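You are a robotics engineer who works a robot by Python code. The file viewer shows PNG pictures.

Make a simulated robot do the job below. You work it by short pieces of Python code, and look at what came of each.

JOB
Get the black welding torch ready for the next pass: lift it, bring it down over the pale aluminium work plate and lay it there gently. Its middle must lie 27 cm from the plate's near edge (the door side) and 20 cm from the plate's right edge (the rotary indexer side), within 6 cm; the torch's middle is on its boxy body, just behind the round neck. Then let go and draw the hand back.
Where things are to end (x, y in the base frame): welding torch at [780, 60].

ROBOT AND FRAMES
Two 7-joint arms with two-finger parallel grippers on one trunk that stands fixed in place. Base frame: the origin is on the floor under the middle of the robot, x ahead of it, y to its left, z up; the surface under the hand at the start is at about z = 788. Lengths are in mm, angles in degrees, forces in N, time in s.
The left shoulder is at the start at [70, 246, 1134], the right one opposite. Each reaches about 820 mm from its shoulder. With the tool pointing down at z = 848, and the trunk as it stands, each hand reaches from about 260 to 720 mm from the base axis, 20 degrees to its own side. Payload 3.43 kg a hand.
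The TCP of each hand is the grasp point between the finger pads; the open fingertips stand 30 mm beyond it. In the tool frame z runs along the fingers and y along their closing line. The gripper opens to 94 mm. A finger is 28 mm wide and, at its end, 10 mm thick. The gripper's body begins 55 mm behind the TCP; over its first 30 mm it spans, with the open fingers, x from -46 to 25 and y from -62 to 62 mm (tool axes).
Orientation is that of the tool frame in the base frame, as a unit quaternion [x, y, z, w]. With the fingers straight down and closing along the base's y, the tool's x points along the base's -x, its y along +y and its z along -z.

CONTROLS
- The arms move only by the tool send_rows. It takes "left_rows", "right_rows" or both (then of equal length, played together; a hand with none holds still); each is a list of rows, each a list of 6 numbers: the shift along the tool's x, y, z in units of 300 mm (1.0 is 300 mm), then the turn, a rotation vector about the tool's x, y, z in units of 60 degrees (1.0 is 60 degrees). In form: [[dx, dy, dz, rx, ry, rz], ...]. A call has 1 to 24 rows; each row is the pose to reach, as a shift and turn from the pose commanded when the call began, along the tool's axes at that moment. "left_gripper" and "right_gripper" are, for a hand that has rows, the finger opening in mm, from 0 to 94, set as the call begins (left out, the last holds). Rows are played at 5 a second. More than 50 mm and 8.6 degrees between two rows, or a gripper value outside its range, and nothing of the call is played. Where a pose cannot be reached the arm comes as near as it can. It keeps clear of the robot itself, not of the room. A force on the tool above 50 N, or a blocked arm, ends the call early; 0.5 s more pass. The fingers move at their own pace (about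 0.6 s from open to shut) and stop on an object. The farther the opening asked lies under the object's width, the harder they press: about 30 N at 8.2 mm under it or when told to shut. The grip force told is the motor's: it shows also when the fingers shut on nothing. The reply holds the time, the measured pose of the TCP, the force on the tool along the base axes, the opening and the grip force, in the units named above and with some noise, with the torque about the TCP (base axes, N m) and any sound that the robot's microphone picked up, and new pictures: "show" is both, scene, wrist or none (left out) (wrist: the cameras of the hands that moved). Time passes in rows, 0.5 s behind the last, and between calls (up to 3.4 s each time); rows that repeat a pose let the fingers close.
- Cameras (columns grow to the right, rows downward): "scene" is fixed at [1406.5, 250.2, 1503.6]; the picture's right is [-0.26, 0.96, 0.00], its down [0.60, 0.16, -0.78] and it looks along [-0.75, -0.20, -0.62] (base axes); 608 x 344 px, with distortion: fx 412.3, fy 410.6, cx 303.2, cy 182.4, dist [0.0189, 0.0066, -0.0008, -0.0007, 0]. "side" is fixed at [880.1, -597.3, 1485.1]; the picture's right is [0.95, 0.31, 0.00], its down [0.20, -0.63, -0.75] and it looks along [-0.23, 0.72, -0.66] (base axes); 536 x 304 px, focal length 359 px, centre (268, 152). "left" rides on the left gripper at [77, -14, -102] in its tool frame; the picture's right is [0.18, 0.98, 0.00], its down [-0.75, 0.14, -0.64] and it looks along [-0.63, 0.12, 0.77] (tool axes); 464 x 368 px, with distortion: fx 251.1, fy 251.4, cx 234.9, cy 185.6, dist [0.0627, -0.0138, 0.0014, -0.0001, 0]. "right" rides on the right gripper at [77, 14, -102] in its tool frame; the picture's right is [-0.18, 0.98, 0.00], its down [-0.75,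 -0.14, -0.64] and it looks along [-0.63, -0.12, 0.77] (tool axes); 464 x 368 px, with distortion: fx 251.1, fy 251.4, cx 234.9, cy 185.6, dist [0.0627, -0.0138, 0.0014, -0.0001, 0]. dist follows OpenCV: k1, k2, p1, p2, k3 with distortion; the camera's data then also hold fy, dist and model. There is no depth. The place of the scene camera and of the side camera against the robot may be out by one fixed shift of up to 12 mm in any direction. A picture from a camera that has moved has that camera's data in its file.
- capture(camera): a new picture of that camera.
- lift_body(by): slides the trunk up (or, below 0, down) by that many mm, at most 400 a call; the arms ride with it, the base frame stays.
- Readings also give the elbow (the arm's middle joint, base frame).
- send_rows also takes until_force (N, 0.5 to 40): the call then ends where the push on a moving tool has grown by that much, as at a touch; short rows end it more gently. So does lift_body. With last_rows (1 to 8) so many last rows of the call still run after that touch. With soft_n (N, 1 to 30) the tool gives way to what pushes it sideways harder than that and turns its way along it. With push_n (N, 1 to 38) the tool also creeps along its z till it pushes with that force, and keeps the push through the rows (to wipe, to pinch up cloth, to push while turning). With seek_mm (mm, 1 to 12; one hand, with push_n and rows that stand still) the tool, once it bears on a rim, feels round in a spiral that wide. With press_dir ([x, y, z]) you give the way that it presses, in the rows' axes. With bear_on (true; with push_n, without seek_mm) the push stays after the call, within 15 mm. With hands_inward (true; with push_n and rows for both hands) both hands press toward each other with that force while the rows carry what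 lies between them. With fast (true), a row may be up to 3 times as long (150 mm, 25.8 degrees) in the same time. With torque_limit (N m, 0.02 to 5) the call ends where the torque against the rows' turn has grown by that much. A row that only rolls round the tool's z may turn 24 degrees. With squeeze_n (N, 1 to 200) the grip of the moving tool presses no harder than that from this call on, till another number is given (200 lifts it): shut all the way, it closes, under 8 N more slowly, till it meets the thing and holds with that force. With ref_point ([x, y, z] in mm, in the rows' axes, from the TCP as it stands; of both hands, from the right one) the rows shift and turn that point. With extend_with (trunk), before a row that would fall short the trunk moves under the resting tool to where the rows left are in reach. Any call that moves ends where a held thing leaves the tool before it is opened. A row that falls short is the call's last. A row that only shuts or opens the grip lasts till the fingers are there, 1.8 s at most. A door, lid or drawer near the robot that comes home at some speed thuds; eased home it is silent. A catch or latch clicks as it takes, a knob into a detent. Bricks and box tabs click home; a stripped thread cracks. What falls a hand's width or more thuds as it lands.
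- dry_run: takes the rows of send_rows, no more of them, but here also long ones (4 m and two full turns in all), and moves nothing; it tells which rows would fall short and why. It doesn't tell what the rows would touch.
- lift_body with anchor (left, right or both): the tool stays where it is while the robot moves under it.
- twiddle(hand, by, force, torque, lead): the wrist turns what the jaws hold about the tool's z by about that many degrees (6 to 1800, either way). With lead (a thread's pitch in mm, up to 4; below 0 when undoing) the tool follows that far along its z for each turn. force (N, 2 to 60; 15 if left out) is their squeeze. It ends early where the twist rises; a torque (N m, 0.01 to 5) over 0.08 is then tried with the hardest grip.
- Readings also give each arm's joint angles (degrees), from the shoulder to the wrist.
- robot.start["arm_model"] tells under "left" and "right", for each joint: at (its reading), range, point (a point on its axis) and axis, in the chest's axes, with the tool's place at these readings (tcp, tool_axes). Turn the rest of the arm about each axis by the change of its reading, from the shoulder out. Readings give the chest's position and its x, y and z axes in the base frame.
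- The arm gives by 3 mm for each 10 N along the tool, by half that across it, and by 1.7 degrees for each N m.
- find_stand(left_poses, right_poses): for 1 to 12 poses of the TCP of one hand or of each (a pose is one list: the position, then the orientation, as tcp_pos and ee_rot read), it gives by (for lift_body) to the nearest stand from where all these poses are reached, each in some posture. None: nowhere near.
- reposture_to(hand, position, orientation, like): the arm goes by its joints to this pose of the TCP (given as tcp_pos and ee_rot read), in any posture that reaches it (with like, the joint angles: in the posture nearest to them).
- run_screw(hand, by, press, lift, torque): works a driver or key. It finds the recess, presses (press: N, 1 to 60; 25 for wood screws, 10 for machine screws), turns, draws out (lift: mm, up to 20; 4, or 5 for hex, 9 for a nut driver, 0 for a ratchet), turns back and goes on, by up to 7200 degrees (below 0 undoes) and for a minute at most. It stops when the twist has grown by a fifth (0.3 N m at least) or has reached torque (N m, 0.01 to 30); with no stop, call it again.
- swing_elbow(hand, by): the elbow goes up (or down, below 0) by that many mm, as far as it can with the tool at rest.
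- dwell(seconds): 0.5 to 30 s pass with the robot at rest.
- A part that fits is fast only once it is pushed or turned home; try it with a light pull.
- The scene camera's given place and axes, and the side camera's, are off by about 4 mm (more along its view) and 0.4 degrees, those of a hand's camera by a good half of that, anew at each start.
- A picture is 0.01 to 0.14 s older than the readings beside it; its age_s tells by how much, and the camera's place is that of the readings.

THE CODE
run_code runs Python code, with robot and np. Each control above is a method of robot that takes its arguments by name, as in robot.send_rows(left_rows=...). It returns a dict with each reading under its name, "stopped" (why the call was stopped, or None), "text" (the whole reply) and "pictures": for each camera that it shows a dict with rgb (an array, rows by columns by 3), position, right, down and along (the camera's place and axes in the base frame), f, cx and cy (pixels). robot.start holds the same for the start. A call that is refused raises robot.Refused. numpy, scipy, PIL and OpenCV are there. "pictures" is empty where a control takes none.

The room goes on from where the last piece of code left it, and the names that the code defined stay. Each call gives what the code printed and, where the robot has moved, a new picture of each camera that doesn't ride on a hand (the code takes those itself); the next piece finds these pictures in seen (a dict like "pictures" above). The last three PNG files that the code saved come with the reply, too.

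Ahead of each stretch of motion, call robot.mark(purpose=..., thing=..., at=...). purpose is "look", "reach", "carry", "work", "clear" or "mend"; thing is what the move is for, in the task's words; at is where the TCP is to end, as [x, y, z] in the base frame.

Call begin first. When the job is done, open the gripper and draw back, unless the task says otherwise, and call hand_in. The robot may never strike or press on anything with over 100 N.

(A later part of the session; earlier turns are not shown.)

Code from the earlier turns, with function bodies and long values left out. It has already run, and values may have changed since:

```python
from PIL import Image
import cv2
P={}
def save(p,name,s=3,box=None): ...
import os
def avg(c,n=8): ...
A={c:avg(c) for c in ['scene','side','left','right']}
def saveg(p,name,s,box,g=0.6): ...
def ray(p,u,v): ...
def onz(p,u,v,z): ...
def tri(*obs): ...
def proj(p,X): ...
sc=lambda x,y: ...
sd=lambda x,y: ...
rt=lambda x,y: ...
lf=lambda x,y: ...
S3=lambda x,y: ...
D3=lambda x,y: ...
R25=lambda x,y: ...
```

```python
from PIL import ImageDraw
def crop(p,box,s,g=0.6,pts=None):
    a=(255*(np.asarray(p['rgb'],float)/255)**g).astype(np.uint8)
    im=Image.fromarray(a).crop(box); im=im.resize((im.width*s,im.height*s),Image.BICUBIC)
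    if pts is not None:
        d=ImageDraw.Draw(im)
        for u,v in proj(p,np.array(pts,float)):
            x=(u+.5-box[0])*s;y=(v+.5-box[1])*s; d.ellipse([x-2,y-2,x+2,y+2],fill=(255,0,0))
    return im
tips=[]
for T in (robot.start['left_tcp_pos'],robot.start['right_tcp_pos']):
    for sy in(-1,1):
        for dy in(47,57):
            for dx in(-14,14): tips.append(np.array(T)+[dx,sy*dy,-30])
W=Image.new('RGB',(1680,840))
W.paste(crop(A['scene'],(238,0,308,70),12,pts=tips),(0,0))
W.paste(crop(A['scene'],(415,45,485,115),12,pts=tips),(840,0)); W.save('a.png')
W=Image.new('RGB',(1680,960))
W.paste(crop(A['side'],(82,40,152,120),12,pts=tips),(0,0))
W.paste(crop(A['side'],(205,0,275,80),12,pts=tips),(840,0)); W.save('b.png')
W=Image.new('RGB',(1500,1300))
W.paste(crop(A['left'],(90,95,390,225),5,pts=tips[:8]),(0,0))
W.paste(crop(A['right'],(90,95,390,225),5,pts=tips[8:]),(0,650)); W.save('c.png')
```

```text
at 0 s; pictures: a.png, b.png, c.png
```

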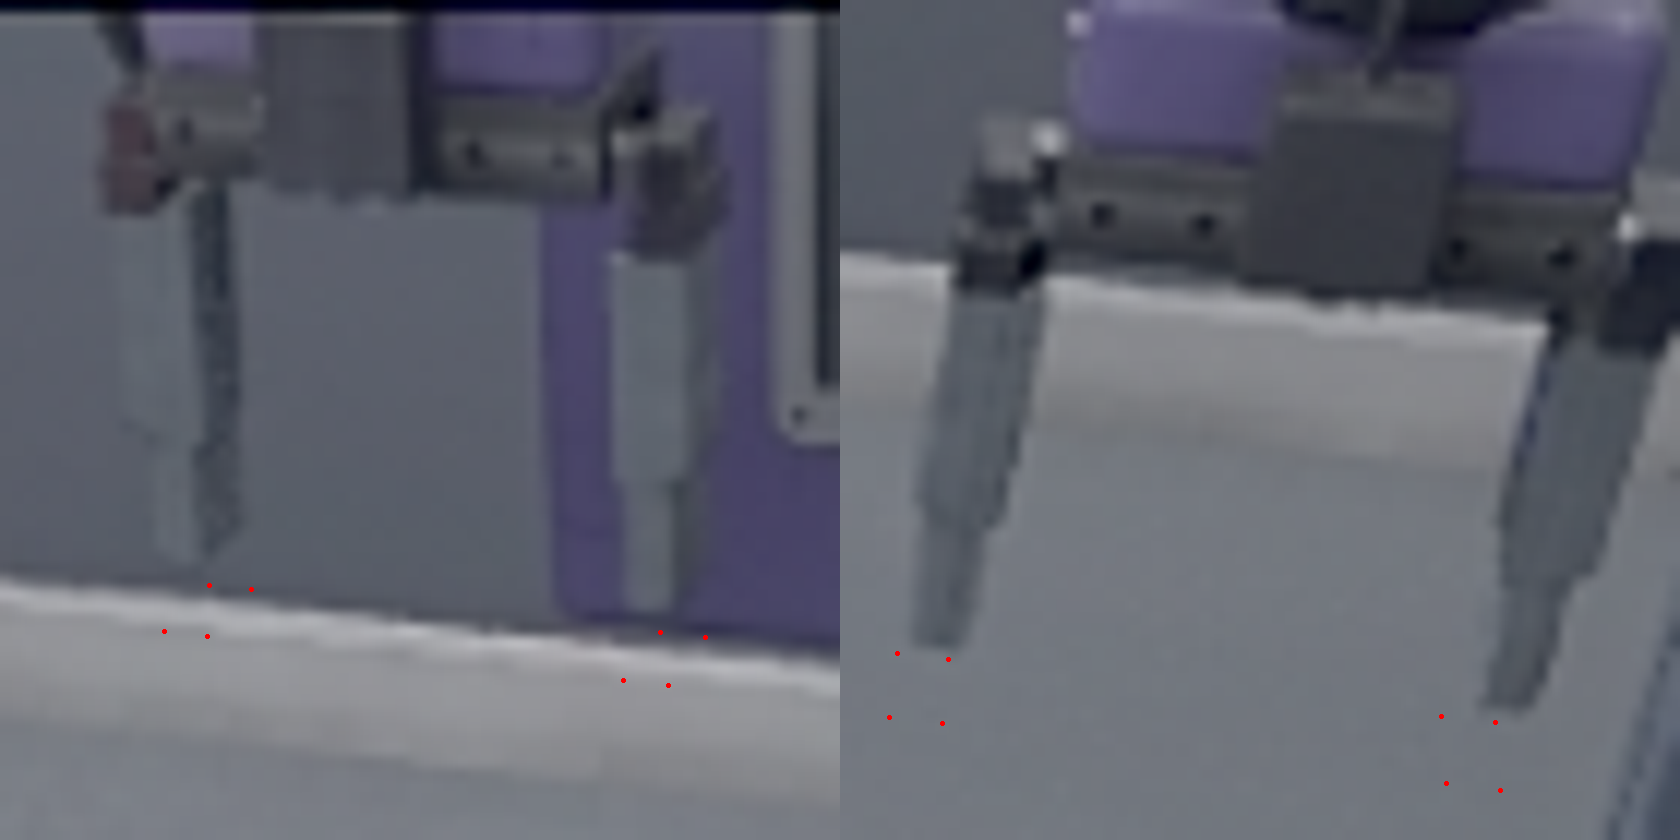

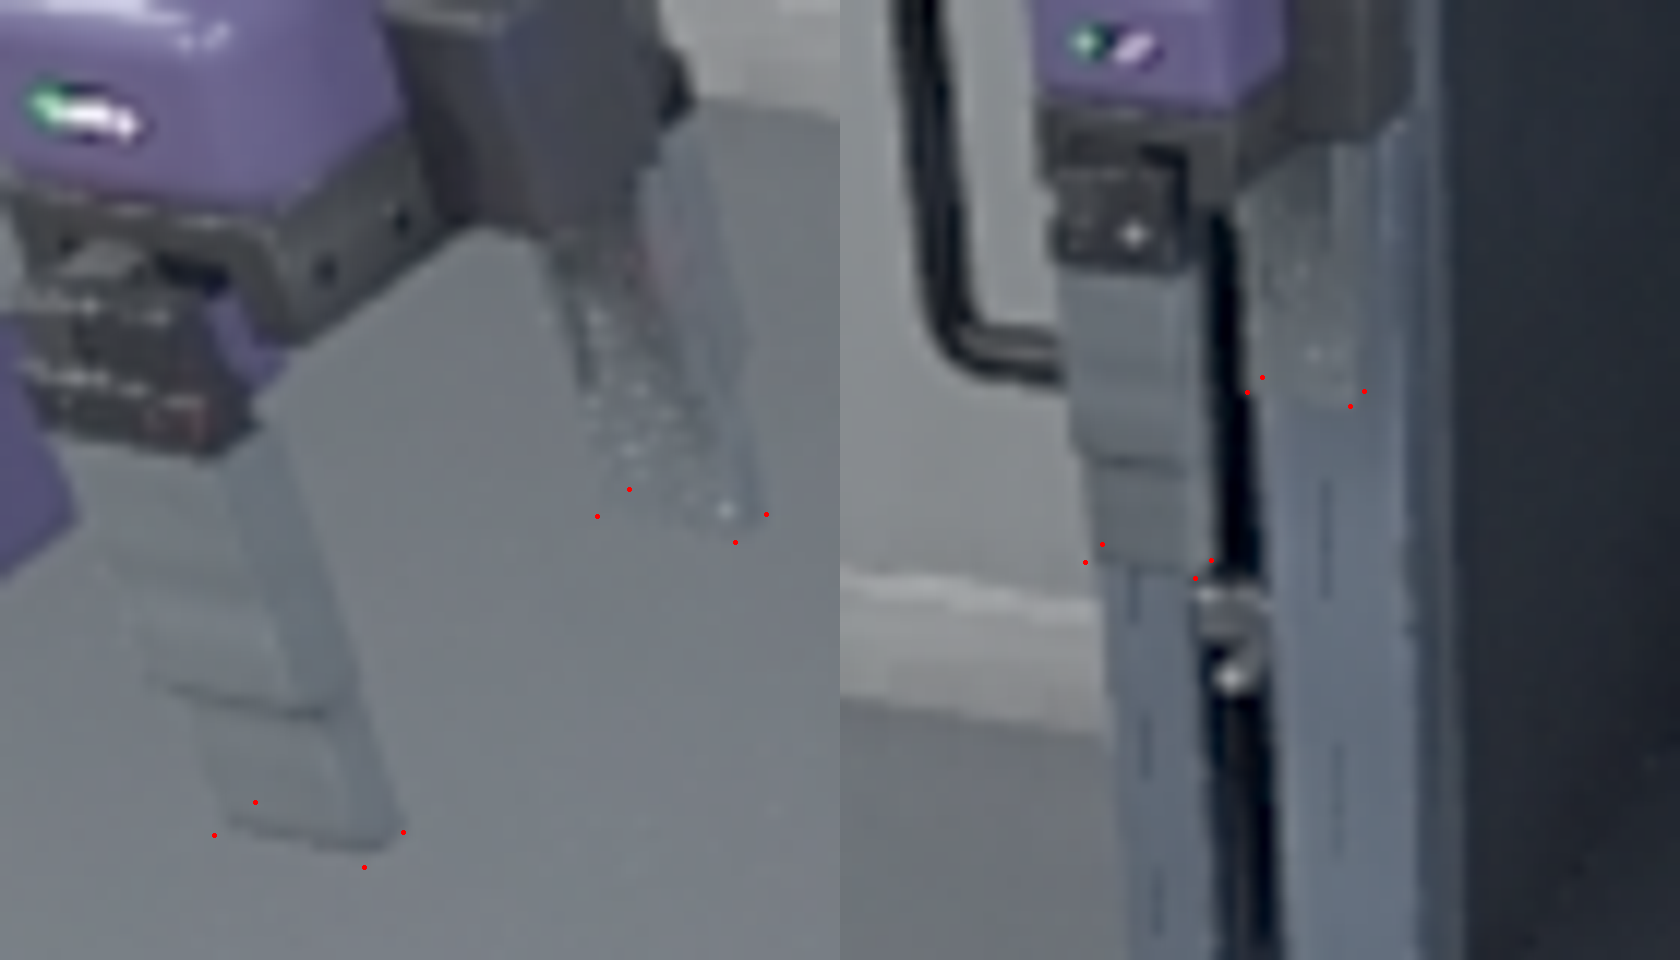

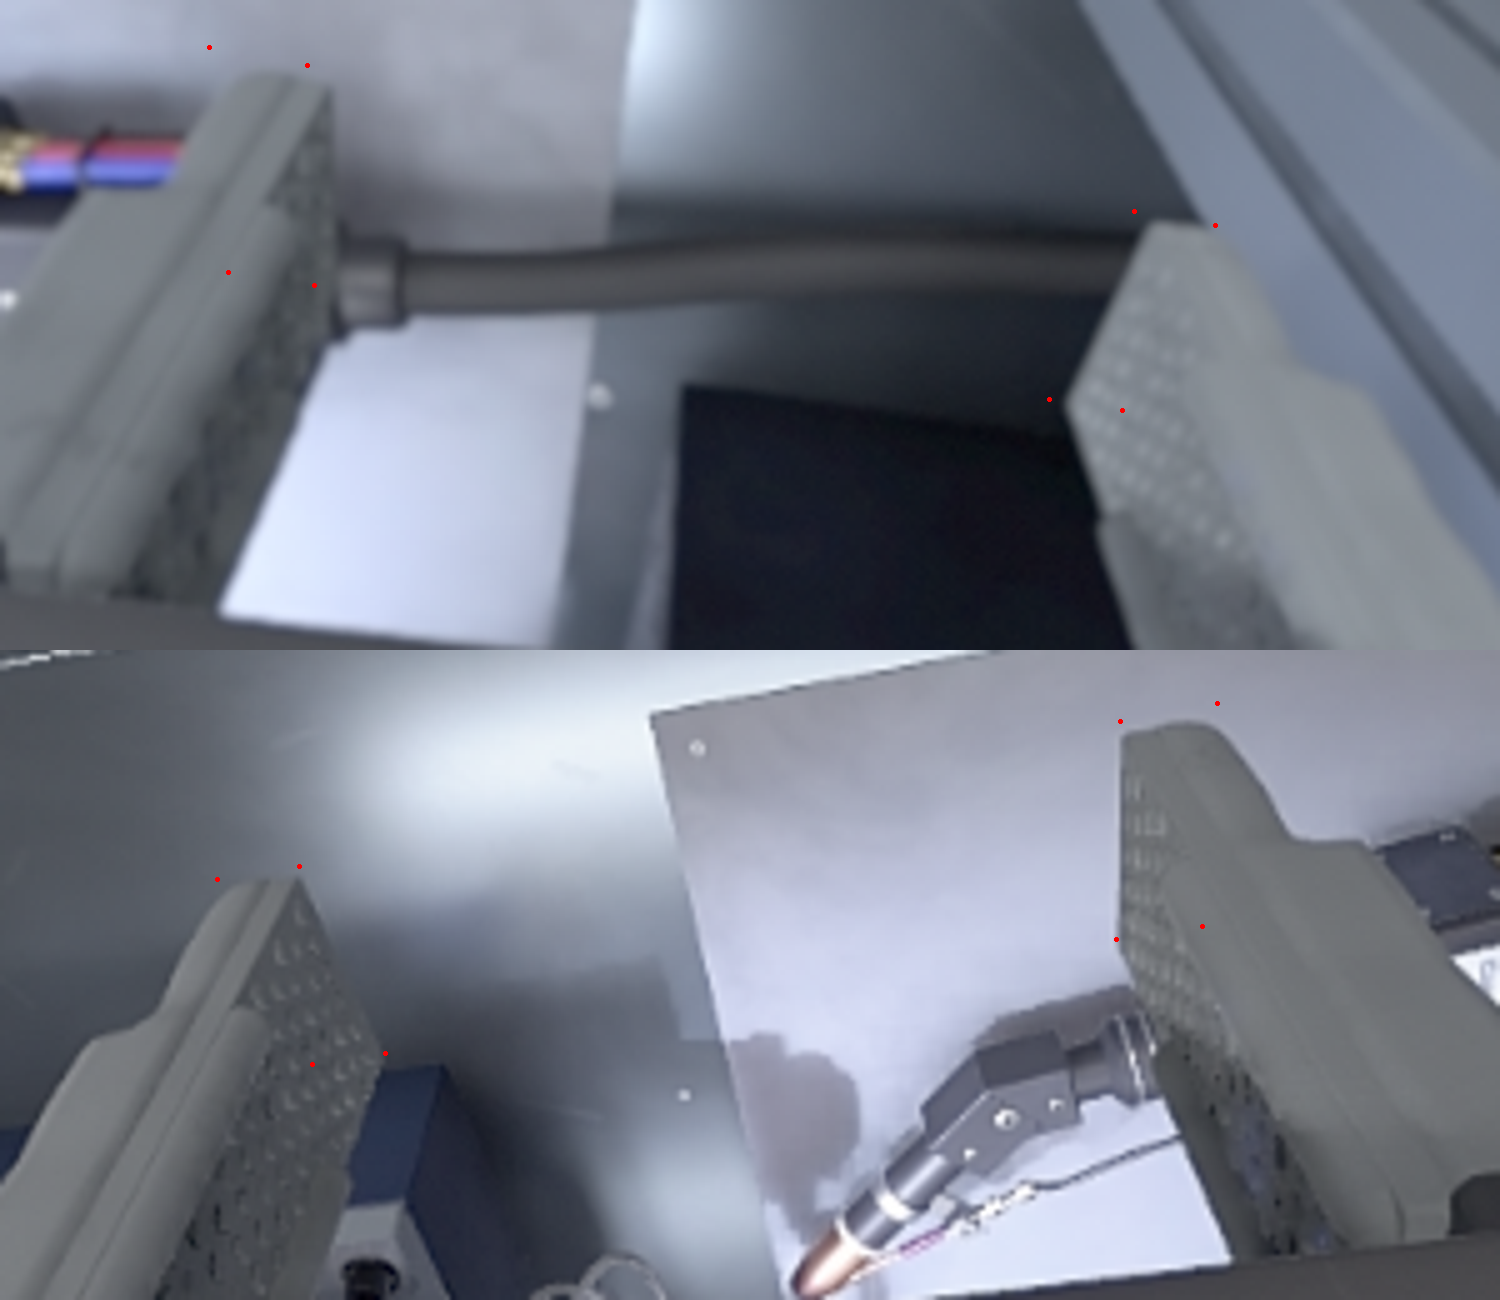

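```python
from scipy.optimize import least_squares
from scipy.spatial.transform import Rotation as Rot, Slerp
names=['scene','side','left','right']
def nm(p): return [n for n in names if A[n] is p][0]
TL=np.array(robot.start['left_tcp_pos']);TR=np.array(robot.start['right_tcp_pos'])
def cp(c,x0,y0,s,ox=0,oy=0): return lambda x,y:(A[c],x0+(x-ox)/s-.5,y0+(y-oy)/s-.5)
s1=cp('scene',238,0,12);s2=cp('scene',415,45,12,840);d1=cp('side',82,40,12);d2=cp('side',205,0,12,840)
l5=cp('left',90,95,5);r5=cp('right',90,95,5,0,650);l6=cp('left',0,80,6)
known=[(TR+[13,-52,-29.5],s1(180,566)),(TR+[13,52,-29.5],s1(647,612)),(TL+[13,-52,-29.5],s2(937,649)),(TL+[13,52,-29.5],s2(1507,713)),
(TR+[0,-56,-29.5],d1(302,840)),(TR+[13,52,-29.5],d1(750,528)),(TL+[0,-56,-29.5],d2(1148,568)),(TL+[0,47,-29.5],d2(1305,400)),
(TR+[-13,47,-29.5],r5(1123,735)),(TR+[13,47,-29.5],r5(1118,945)),(TR+[-13,-47,-29.5],r5(299,879)),(TR+[13,-47,-29.5],r5(385,1058)),
(TL+[-13,-47,-29.5],l5(329,88)),(TL+[-13,47,-29.5],l5(1150,224)),(TL+[13,47,-29.5],l5(1066,403))]
pts={'nr':[sc(329,104),D3(538,647),r5(650,715)],'nl':[sd(332,287),lf(551,178)],
'scr_r':[sc(345,128),r5(697,748)],'scr_l':[sc(1284,278),lf(519,202),sd(352,308)],
'dot_r':[sc(139,326),r5(684,1095)],'dot_l':[sd(700,351),l5(599,396)],
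'rb_ff':[sc(901,334),sd(570,456),rt(1086,585)],'rb_fr':[sc(1084,346),sd(591,353),rt(1358,520)],'rb_nr':[sc(1083,262),rt(1395,372)],
'rb_nf':[rt(1100,446),l6(513,390)],
'fb_nr':[sc(866,221),rt(1046,424),l6(410,332)],'fb_nf':[sc(796,217),l6(268,328)],
'fb_ff':[sc(788,349),sd(593,528)],'fb_fr':[sc(864,352),sd(603,477)],
'sidescr_top':[rt(1018,381),l6(407,283)],
'elbow':[sc(430,287),sd(422,818),rt(427,652)],'el2':[sc(479,291),sd(434,780),rt(487,635)],'el3':[sc(380,308),sd(456,863),rt(384,694)],
'nozzle':[sc(112,436),rt(180,866)],'bigtop':[S3(1360,453),D3(906,152)],'bigbot':[D3(900,341),l5(683,386)],'pin':[sc(908,722),sd(1217,398)],'fb_bot':[sc(768,464),sd(600,647)]}
keys=list(pts)
def cams(x):
    C={}
    for i,n in enumerate(names):
        p=dict(A[n]);R=Rot.from_rotvec(np.radians(x[6*i+3:6*i+6]))
        p['position']=A[n]['position']+x[6*i:6*i+3]
        for k in('right','down','along'):p[k]=R.apply(A[n][k])
        C[n]=p
    return C
def res(x):
    C=cams(x);r=[]
    for i,n in enumerate(names):
        r+=list(x[6*i:6*i+3]/(8 if i<2 else 2))+list(x[6*i+3:6*i+6]/(.4 if i<2 else .25))
    for X,(p,u,v) in known: r+=list((proj(C[nm(p)],X)[0]-[u,v])/(0.7 if nm(p) in('scene','side') else 1.5))
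    for j,k in enumerate(keys):
        for p,u,v in pts[k]: r+=list((proj(C[nm(p)],x[24+3*j:27+3*j])[0]-[u,v])/.5)
    r.append((x[24+2]-x[27+2])/.5)
    return np.array(r)
x0=np.concatenate([np.zeros(24)]+[tri(*pts[k])[0] for k in keys])
sol=least_squares(res,x0,loss='soft_l1');C=cams(sol.x)
print(sol.x[:24].reshape(4,6).round(2),np.abs(sol.fun).max(),sol.fun.std())
X={k:sol.x[24+3*j:27+3*j] for j,k in enumerate(keys)}
for k in X: print(k,X[k].round(1))
```

```text
[[-4.8  -3.67 -9.31  0.01 -0.41 -0.13]
 [-0.72 -0.64 -0.91  0.02  0.09 -0.03]
 [-0.8  -1.6   0.52 -0.07  0.07 -0.38]
 [-1.05 -1.03  0.38  0.25 -0.04  0.38]] 1.5217822274555999 0.397467540693594
nr [ 504.1 -141.5  803.3]
nl [504.1 323.  803.3]
scr_r [ 519.3 -127.7  802.7]
scr_l [519.7 307.3 803.8]
dot_r [ 676.4 -164.6  800.7]
dot_l [683.4 328.4 802.1]
rb_ff [668.9 160.5 862.8]
rb_fr [657.7 229.7 862.6]
rb_nr [607.  222.4 862.8]
rb_nf [618.  153.3 862.1]
fb_nr [605.2 135.5 864.7]
fb_nf [609.6 106.4 864.8]
fb_ff [689.8 120.  863.2]
fb_fr [685.6 149.  864.8]
sidescr_top [598.5 131.8 854.1]
elbow [672.8 -32.2 848.6]
el2 [670.  -12.5 847.7]
el3 [690.1 -47.4 847.6]
nozzle [ 776.5 -128.3  835.9]
bigtop [ 668.6  357.  1024.6]
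bigbot [673.2 358.5 803.4]
pin [907.6 201.5 917. ]
fb_bot [695.8 115.6 806.2]
at 0 s; pictures: none, as the robot has not moved
```

```python
def T(*obs): return tri(*[(C[nm(p)],u,v) for p,u,v in obs])
def Z(o,z): return onz(C[nm(o[0])],o[1],o[2],z).round(0)
mid=np.mean([X[k] for k in('fb_nr','fb_nf','fb_ff','fb_fr')],0); rbc=np.mean([X[k] for k in('rb_nr','rb_nf','rb_ff','rb_fr')],0)
a=(X['rb_fr']-X['rb_ff']+X['rb_nr']-X['rb_nf']);a[2]=0;a/=np.linalg.norm(a); n=np.array([a[1],-a[0],0])
phi0=np.degrees(np.arctan2(-a[0],a[1])); print(mid,rbc,phi0)
loc=lambda P:np.array([(P-mid)@a,(P-mid)@n,P[2]]).round(1)
print('hose start',loc(T(rt(1113,360),l6(567,303))[0]),T(rt(1113,360),l6(567,303)))
print('red start',loc(T(rt(1097,332),l6(581,273))[0]))
print('tie',loc(T(rt(1183,338),l6(640,303))[0]))
for k in('sidescr_top','fb_bot','rb_nf','rb_fr','nozzle','el2'):print(k,loc(X[k]))
print('cable hole',Z(S3(513,741),801),'indexer base corner',Z(S3(372,819),801),Z(r5(443,1066),801))
print('door post base',Z(D3(765,287),801),Z(D3(730,283),801),Z(lf(735,180),801),Z(lf(760,103),803))
print('fixture corner',T(D3(1040,380),S3(1122,752)),'encoder',Z(S3(575,440),1000))
def pose(m,phi,lam,d,z):
    ph,la=np.radians([phi,lam]); r=np.array([-np.sin(ph),np.cos(ph),0]);up=np.array([0,0,1.])
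    tz=-r*np.sin(la)-up*np.cos(la); tx=-r*np.cos(la)+up*np.sin(la); ty=np.cross(tz,tx)
    p=np.array([m[0],m[1],0])+d*r;p[2]=z
    return p,Rot.from_matrix(np.stack([tx,ty,tz],1))
am=robot.start['arm_model']['left']
def fk(q,chest):
    Pn=np.array(am['point']+[am['tcp']],float);Ax=np.array(am['axis'],float);R=np.array(am['tool_axes']).T
    for i in range(7):
        r=Rot.from_rotvec(Ax[i]/np.linalg.norm(Ax[i])*np.radians(q[i]-am['at'][i]))
        Pn[i+1:]=Pn[i]+r.apply(Pn[i+1:]-Pn[i]); 
        if i<6:Ax[i+1:]=r.apply(Ax[i+1:])
        R=r.as_matrix()@R
    return Pn+chest,R
for e in(2,10,20,30,40,50):
    q=list(am['at']);q[3]=e;Pn,_=fk(q,np.zeros(3));print(e,np.linalg.norm(Pn[5]-Pn[1]).round(1))
L=lambda pr:list(pr[0])+list(pr[1].as_quat())
for lam in(30,35,40):
  for phi in(30,36,45):
    for tx in(780,765):
        try:
            r=robot.find_stand(left_poses=[L(pose(mid,phi0,lam,52,846)),L(pose([tx,60],phi,lam,52,846)),L(pose([tx,60],phi,lam,52,900))])
            print(lam,phi,tx,r['text'] if isinstance(r,dict) else r)
        except Exception as ex: print(ex)
```

```text
[647.53142185 127.70699081 864.38261279] [637.94265343 191.46755842 862.56357938] 9.102737327545913
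hose start [ 40.  -39.6 845.4] (array([602.1, 160.9, 845.4]), [0.7, 0.7])
red start [ 40.3 -42.8 835.7]
tie [ 56.9 -40.6 845.8]
sidescr_top [ 11.8 -47.8 854.1]
fb_bot [-19.6  45.7 806.2]
rb_nf [ 29.9 -25.1 862.1]
rb_fr [ 99.1  26.2 862.6]
nozzle [-273.2   86.8  835.9]
el2 [-142.    -0.   847.7]
cable hole [ 875. -204.  801.] indexer base corner [ 965. -262.  801.] [ 641. -263.  801.]
door post base [495. 422. 801.] [452. 418. 801.] [488. 423. 801.] [451. 423. 803.]
fixture corner (array([836.7, 237.2, 875.9]), [0.1, 0.1]) encoder [ 757. -175. 1000.]
2 624.8
10 626.7
20 624.7
30 618.1
40 606.7
50 590.8
30 30 780 by: None
30 30 765 by: None
30 36 780 by: None
30 36 765 by: None
30 45 780 by: None
30 45 765 by: None
35 30 780 by: None
35 30 765 by: None
35 36 780 by: None
35 36 765 by: None
35 45 780 by: None
35 45 765 by: -100.0
40 30 780 by: None
40 30 765 by: None
40 36 780 by: None
40 36 765 by: None
40 45 780 by: -100.0
40 45 765 by: -100.0
at 0 s; pictures: scene, side
```

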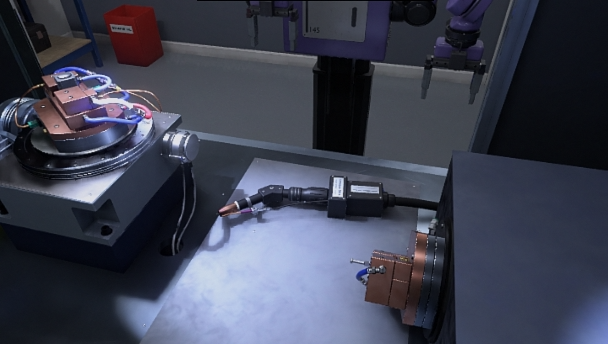

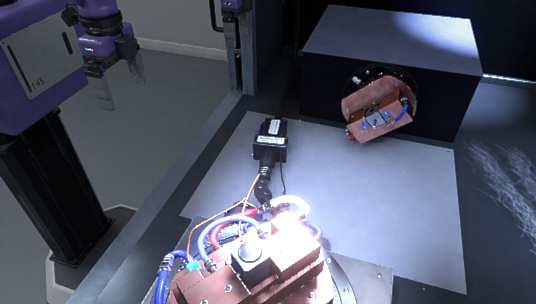

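```python
def rows_from(p0,R0,poses):
    return [list(R0.inv().apply(p-p0)/300)+list(np.degrees((R0.inv()*R).as_rotvec())/60) for p,R in poses]
def interp(a_,b_,N):
    s=Slerp([0,1],Rot.concatenate([a_[1],b_[1]]))
    return [(a_[0]+(b_[0]-a_[0])*t,s(t)) for t in np.arange(1,N+1)/N]
p0=TL.copy();R0=Rot.from_quat(robot.start['left_ee_rot'])
# poses raised by 100 stand for a trunk lowered by 100
for lam,phi,tx in[(38,36,780),(38,36,770),(35,36,770),(38,30,770),(30,36,770)]:
    g=pose(mid,phi0,lam,52,946);pre=pose(mid,phi0,lam,52,1030);e=pose([tx,60],phi,lam,52,946);eh=pose([tx,60],phi,lam,52,1010)
    path=interp((p0,R0),pre,10)+interp(pre,g,2)+interp(g,pre,2)+interp(pre,eh,6)+interp(eh,e,2)
    r=robot.dry_run(left_rows=rows_from(p0,R0,path))
    w=e[0]-190*e[1].as_matrix()[:,2]
    print(lam,phi,tx,np.linalg.norm(w-[69,246,1133]).round(),r['text'])
print(r.keys())
```

```text
38 36 780 615.0 every row is in reach
38 36 770 605.0 every row is in reach
35 36 770 610.0 every row is in reach
38 30 770 619.0 every row is in reach
30 36 770 619.0 every row is in reach
dict_keys(['stopped', 'text', 'every row is in reach', 'pictures'])
at 0 s; pictures: scene, side
```

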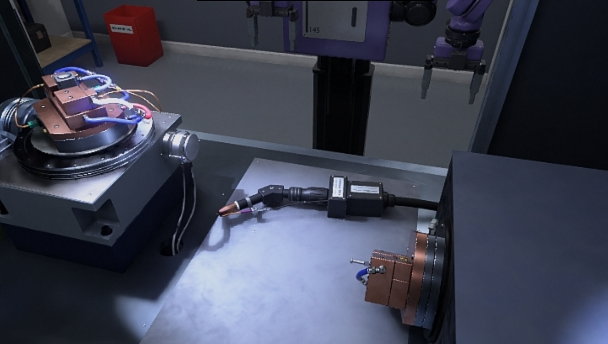

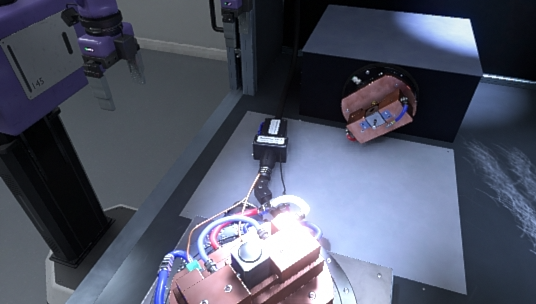

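```python
LAM=35
def gp(m,phi,d,z,off=-7.5):
    p,R=pose(m,phi,LAM,d,z);ph=np.radians(phi)
    return p+off*np.array([np.cos(ph),np.sin(ph),0]),R
pre=gp(mid,phi0,64,1020)
def ease(t): return 3*t*t-2*t**3
N=20; s=Slerp([0,1],Rot.concatenate([R0,pre[1]]))
path=[]
for t in ease(np.arange(1,N+1)/N):
    path.append((p0+(pre[0]-p0)*t+np.array([0,-15,0])*4*t*(1-t),s(t)))
body=np.array([[x,y,z] for x in(-30,30) for y in(-72,72) for z in(-55,-125)]+[[-50,y,z] for y in(-25,25) for z in(-55,-125)]+[[95,-14,-102]]+[[x,y,-190] for x,y in((55,0),(-55,0),(0,55),(0,-55))])
for p,R in path:
    B=p+R.apply(body);print(p.round(),(p-190*R.as_matrix()[:,2]).round(),B[:,1].max().round())
rows=rows_from(p0,R0,path)
print(np.abs(np.linalg.norm(np.diff(np.array(rows)[:,3:],axis=0),axis=1)*60).max(),robot.dry_run(left_rows=rows)['text'])
```

```text
[ 478.  339. 1069.] [ 479.  339. 1259.] 411.0
[ 481.  334. 1068.] [ 483.  337. 1258.] 409.0
[ 486.  328. 1067.] [ 491.  334. 1257.] 406.0
[ 493.  319. 1065.] [ 501.  330. 1254.] 402.0
[ 501.  309. 1062.] [ 512.  326. 1251.] 397.0
[ 510.  297. 1059.] [ 524.  322. 1247.] 391.0
[ 520.  286. 1056.] [ 536.  318. 1242.] 384.0
[ 531.  273. 1052.] [ 549.  315. 1237.] 376.0
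[ 542.  261. 1049.] [ 560.  312. 1231.] 366.0
[ 554.  250. 1045.] [ 571.  310. 1224.] 357.0
[ 565.  239. 1041.] [ 580.  308. 1218.] 350.0
[ 576.  229. 1038.] [ 588.  307. 1211.] 351.0
[ 587.  220. 1034.] [ 595.  305. 1204.] 351.0
[ 597.  212. 1031.] [ 600.  304. 1197.] 350.0
[ 606.  205. 1028.] [ 604.  302. 1191.] 349.0
[ 614.  200. 1025.] [ 608.  301. 1186.] 347.0
[ 621.  195. 1023.] [ 610.  299. 1182.] 345.0
[ 626.  192. 1021.] [ 612.  298. 1178.] 344.0
[ 629.  190. 1020.] [ 612.  298. 1176.] 342.0
[ 630.  190. 1020.] [ 613.  297. 1176.] 342.0
7.742624272456054 every row is in reach
at 0 s; pictures: scene, side
```

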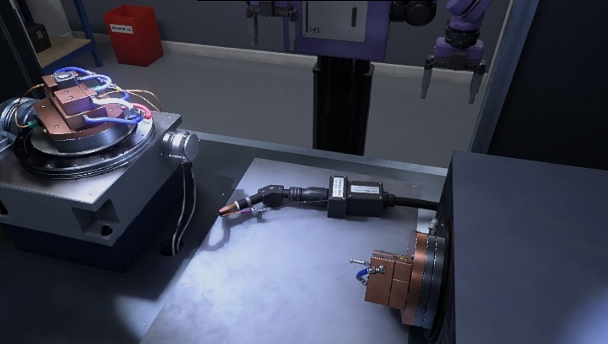

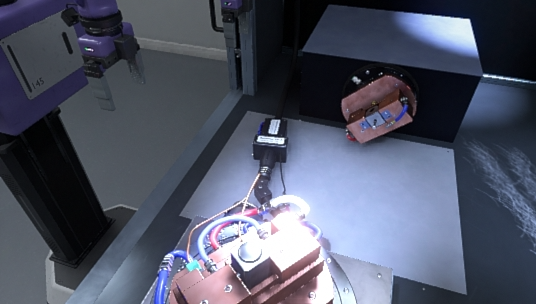

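```python
G=gp(mid,phi0,53,844)
robot.mark(purpose="reach",thing="black welding torch",at=[float(v) for v in G[0].round()])
r=robot.send_rows(left_rows=rows,left_gripper=94,show="wrist");print(r['text'])
cmd=pre
w1=r['pictures']['left']
crop(w1,(0,0,464,368),3,0.8,pts=[X[k] for k in X if k[:3] in('fb_','rb_')]).save('c.png')
```

```text
clock: 4.6
left_tcp_pos: [630.2, 191.3, 1019.8]
left_ee_rot: [0.726, -0.619, 0.226, 0.195]
left_force: [0.4, 0.3, -0.1]
left_wrist_torque: [-0.01, -0.02, 0.03]
left_opening: 94.0
left_finger_force: 0.1
left_joint angles: [131.4, -0.8, -10.1, 69.5, 70.0, -81.2, 96.0]
left_elbow: [305.6, 249.8, 1301.2]
right_tcp_pos: [411.9, -99.6, 1126.5]
right_ee_rot: [0.0, 1.0, 0.0, 0.0]
right_force: [0.8, -0.8, -0.3]
right_wrist_torque: [0.01, 0.02, -0.02]
right_opening: 93.9
right_finger_force: 0.0
right_joint angles: [168.4, 11.8, 33.1, 108.3, 6.2, -81.8, 61.2]
right_elbow: [152.4, -290.0, 1409.6]
left joints allow a turn about the tool's z of: [310.0, -70.0]
trunk travel left (down, up): [-714.0, 126.0]
chest position: [-1.3, -0.2, 1132.9]
chest axes: [[1.0, 0.0, -0.0001], [0.0, 1.0, 0.0001], [0.0001, -0.0001, 1.0]]
at 5 s; pictures: scene, side, c.png
```

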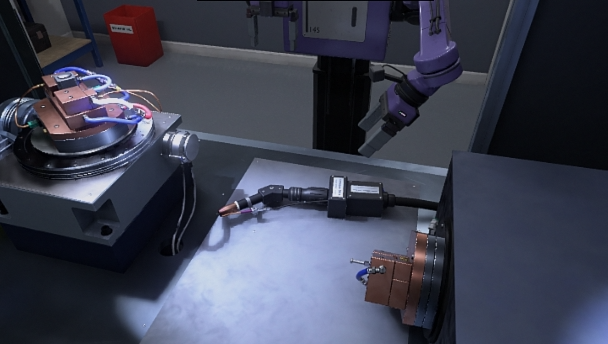

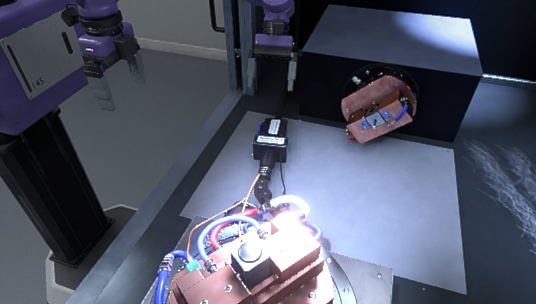

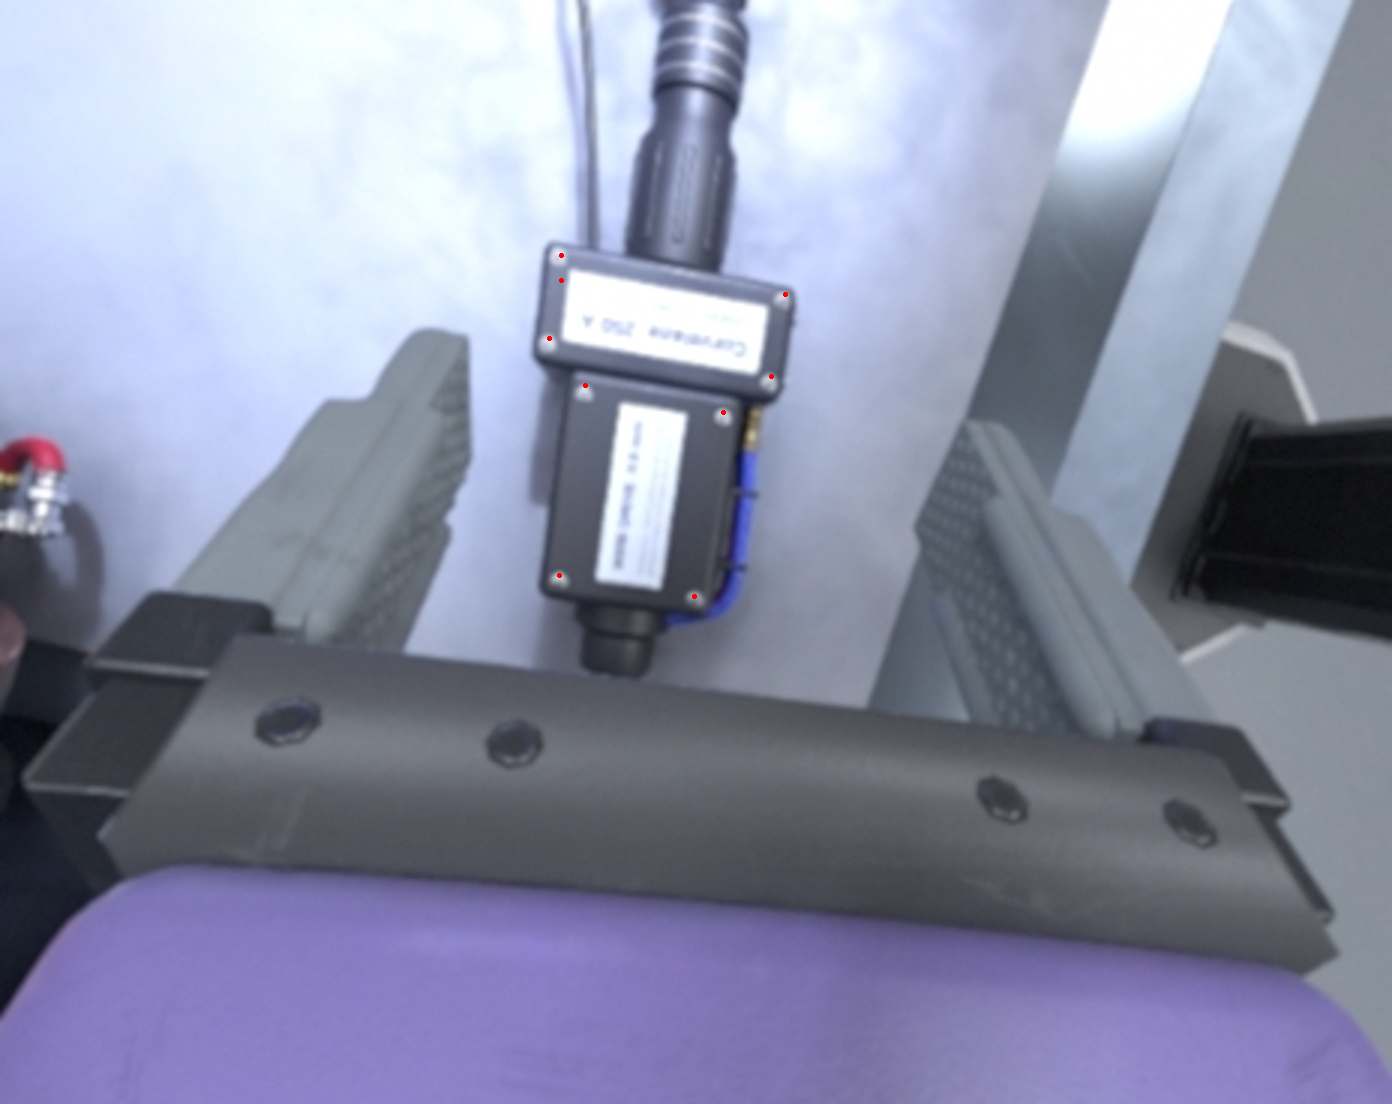

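```python
r=robot.lift_body(by=-100);print(r['text'])
cmd=(pre[0]-[0,0,100],pre[1])
w2=avg('left',4)
crop(w2,(0,0,464,368),3,0.8,pts=[X[k] for k in X if k[:3] in('fb_','rb_')]).save('c.png')
```

```text
clock: 6.5
left_tcp_pos: [629.5, 190.5, 919.4]
left_ee_rot: [0.726, -0.619, 0.228, 0.195]
left_force: [-0.7, -0.2, 0.4]
left_wrist_torque: [-0.02, -0.01, 0.01]
left_opening: 94.0
left_finger_force: 0.0
left_joint angles: [131.5, -1.5, -10.9, 69.8, 71.2, -81.6, 95.7]
left_elbow: [304.7, 243.2, 1203.8]
right_tcp_pos: [412.0, -99.9, 1027.9]
right_ee_rot: [0.0, 1.0, 0.0, 0.0]
right_force: [-0.5, -0.4, 0.0]
right_wrist_torque: [-0.01, 0.03, 0.0]
right_opening: 93.9
right_finger_force: 0.1
right_joint angles: [168.5, 11.8, 33.1, 108.3, 6.2, -81.8, 61.2]
right_elbow: [150.4, -288.7, 1312.1]
trunk travel left (down, up): [-614.0, 226.0]
chest position: [-1.1, 1.1, 1033.9]
chest axes: [[1.0, 0.0, 0.0001], [0.0, 1.0, 0.0], [-0.0001, 0.0, 1.0]]
at 6 s; pictures: scene, side, c.png
```

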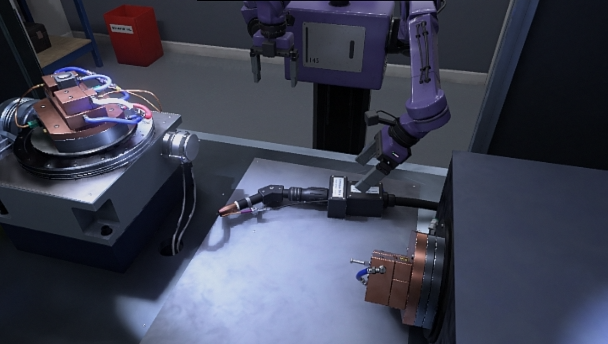

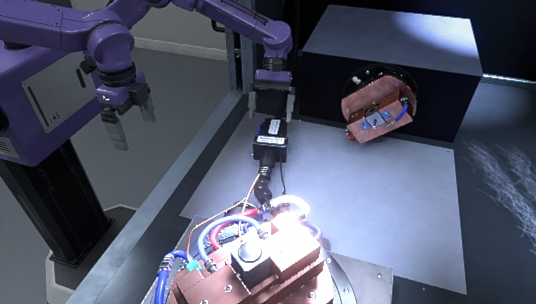

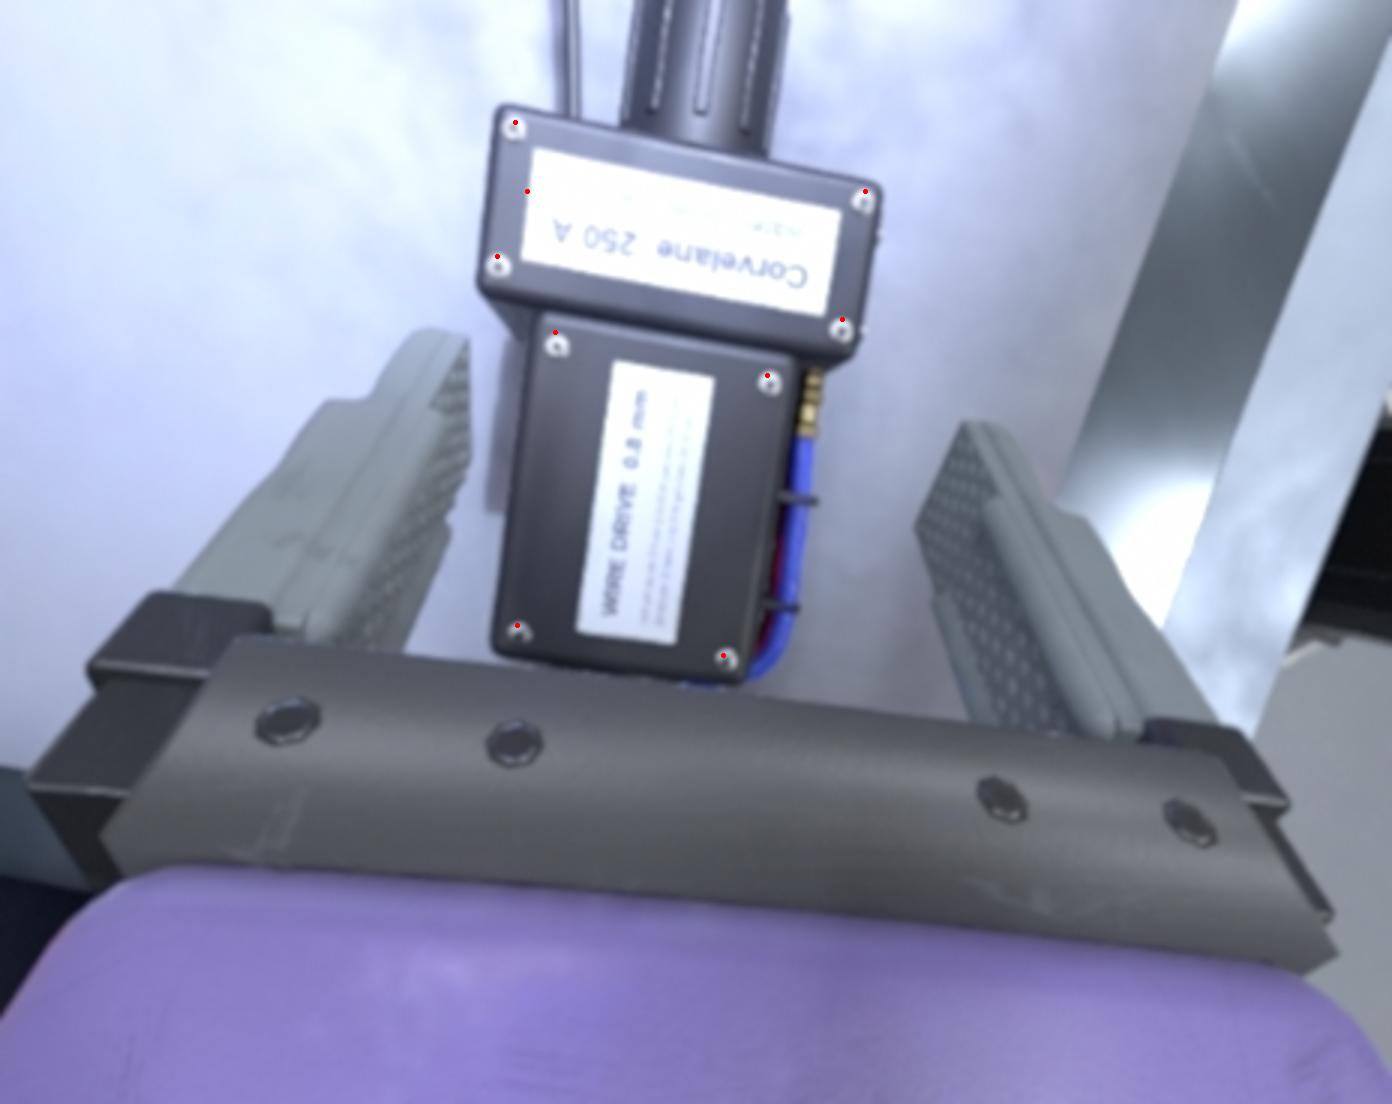

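```python
G=gp(mid,phi0,54,844,-7)
r=robot.send_rows(left_rows=rows_from(*cmd,interp(cmd,G,8)),until_force=8,show="wrist");print(r['text'])
if r['stopped'] is None: cmd=G
crop(r['pictures']['left'],(0,0,464,368),3,0.8).save('c.png')
```

```text
clock: 10.0
left_tcp_pos: [631.5, 180.9, 843.9]
left_ee_rot: [0.726, -0.619, 0.228, 0.195]
left_force: [1.0, 0.8, 0.2]
left_wrist_torque: [-0.01, 0.0, -0.02]
left_opening: 94.0
left_finger_force: 0.0
left_joint angles: [123.3, -1.5, -9.2, 69.4, 70.9, -73.3, 88.0]
left_elbow: [324.5, 244.5, 1169.8]
right_tcp_pos: [411.4, -99.6, 1027.6]
right_ee_rot: [0.0, 1.0, 0.0, 0.0]
right_force: [0.1, 0.4, -0.8]
right_wrist_torque: [0.01, 0.02, -0.04]
right_opening: 93.9
right_finger_force: 0.1
right_joint angles: [168.5, 11.8, 33.1, 108.4, 6.2, -81.8, 61.2]
right_elbow: [150.2, -289.6, 1311.3]
left joints allow a turn about the tool's z of: [310.0, -80.0]
trunk travel left (down, up): [-614.0, 226.0]
chest position: [-0.8, 1.2, 1033.8]
chest axes: [[1.0, 0.0, -0.0002], [0.0, 1.0, -0.0001], [0.0002, 0.0001, 1.0]]
at 10 s; pictures: scene, side, c.png
```

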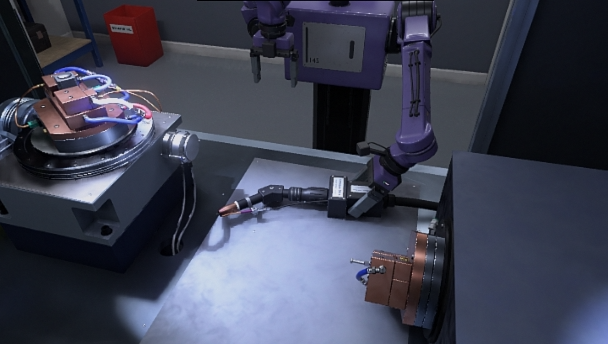

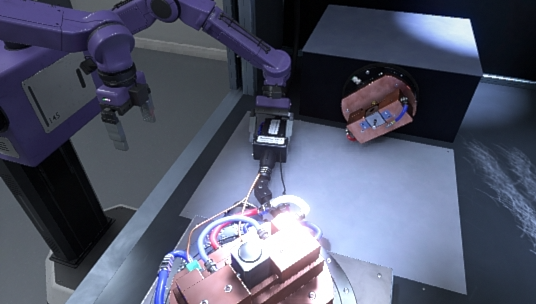

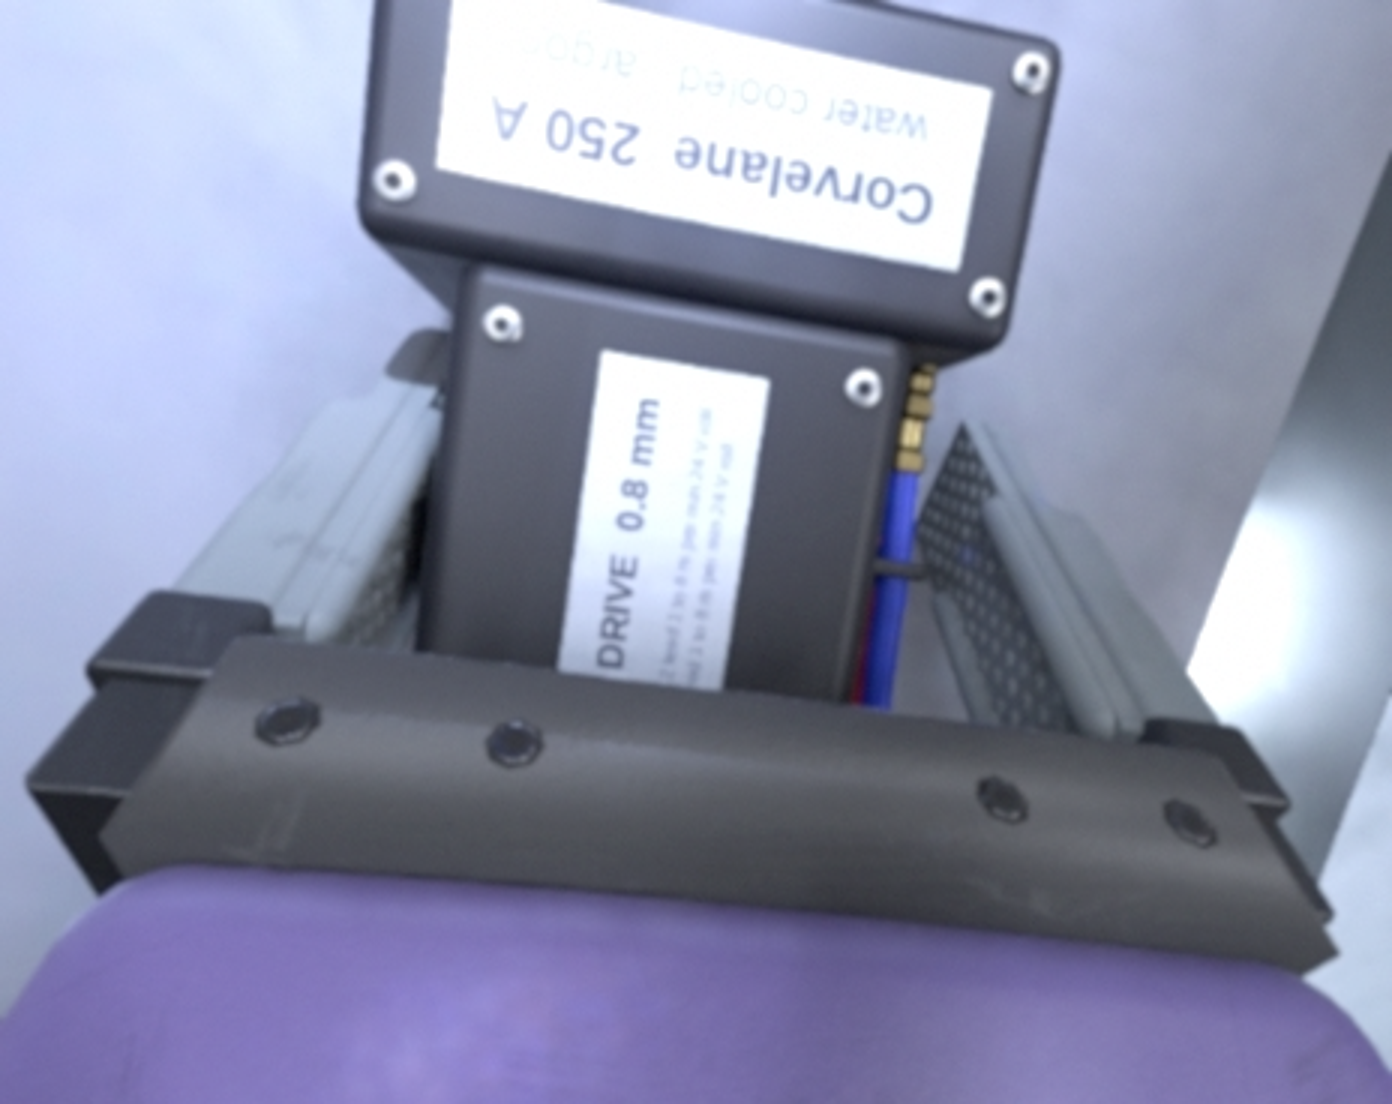

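```python
r=robot.send_rows(left_rows=[[0]*6],left_gripper=0,show="wrist");print(r['text'])
wg=r['pictures']['left'];rg=r
crop(wg,(0,0,464,368),3,0.8).save('c.png')
```

```text
clock: 11.0
left_tcp_pos: [632.5, 182.5, 843.7]
left_ee_rot: [0.727, -0.618, 0.227, 0.195]
left_force: [2.1, 0.6, 0.3]
left_mean force: [1.57, 0.24, 0.48]
left_wrist_torque: [-0.02, -0.09, -0.01]
left_opening: 83.6
left_finger_force: 30.4
left_joint angles: [123.3, -1.5, -9.2, 69.2, 70.9, -73.4, 88.2]
left_elbow: [329.6, 243.0, 1168.9]
right_tcp_pos: [411.7, -99.6, 1027.4]
right_ee_rot: [0.0, 1.0, 0.0, 0.0]
right_force: [0.1, 0.1, -0.1]
right_mean force: [0.14, 0.28, -0.24]
right_wrist_torque: [0.02, 0.0, 0.02]
right_opening: 93.9
right_finger_force: 0.0
right_joint angles: [168.5, 11.8, 33.1, 108.4, 6.2, -81.8, 61.2]
right_elbow: [150.2, -289.6, 1311.3]
left joints allow a turn about the tool's z of: [310.0, -80.0]
trunk travel left (down, up): [-614.0, 226.0]
chest position: [1.6, -0.6, 1034.1]
chest axes: [[1.0, 0.0, -0.0005], [0.0, 1.0, -0.0001], [0.0005, 0.0001, 1.0]]
at 11 s; pictures: scene, side, c.png
```

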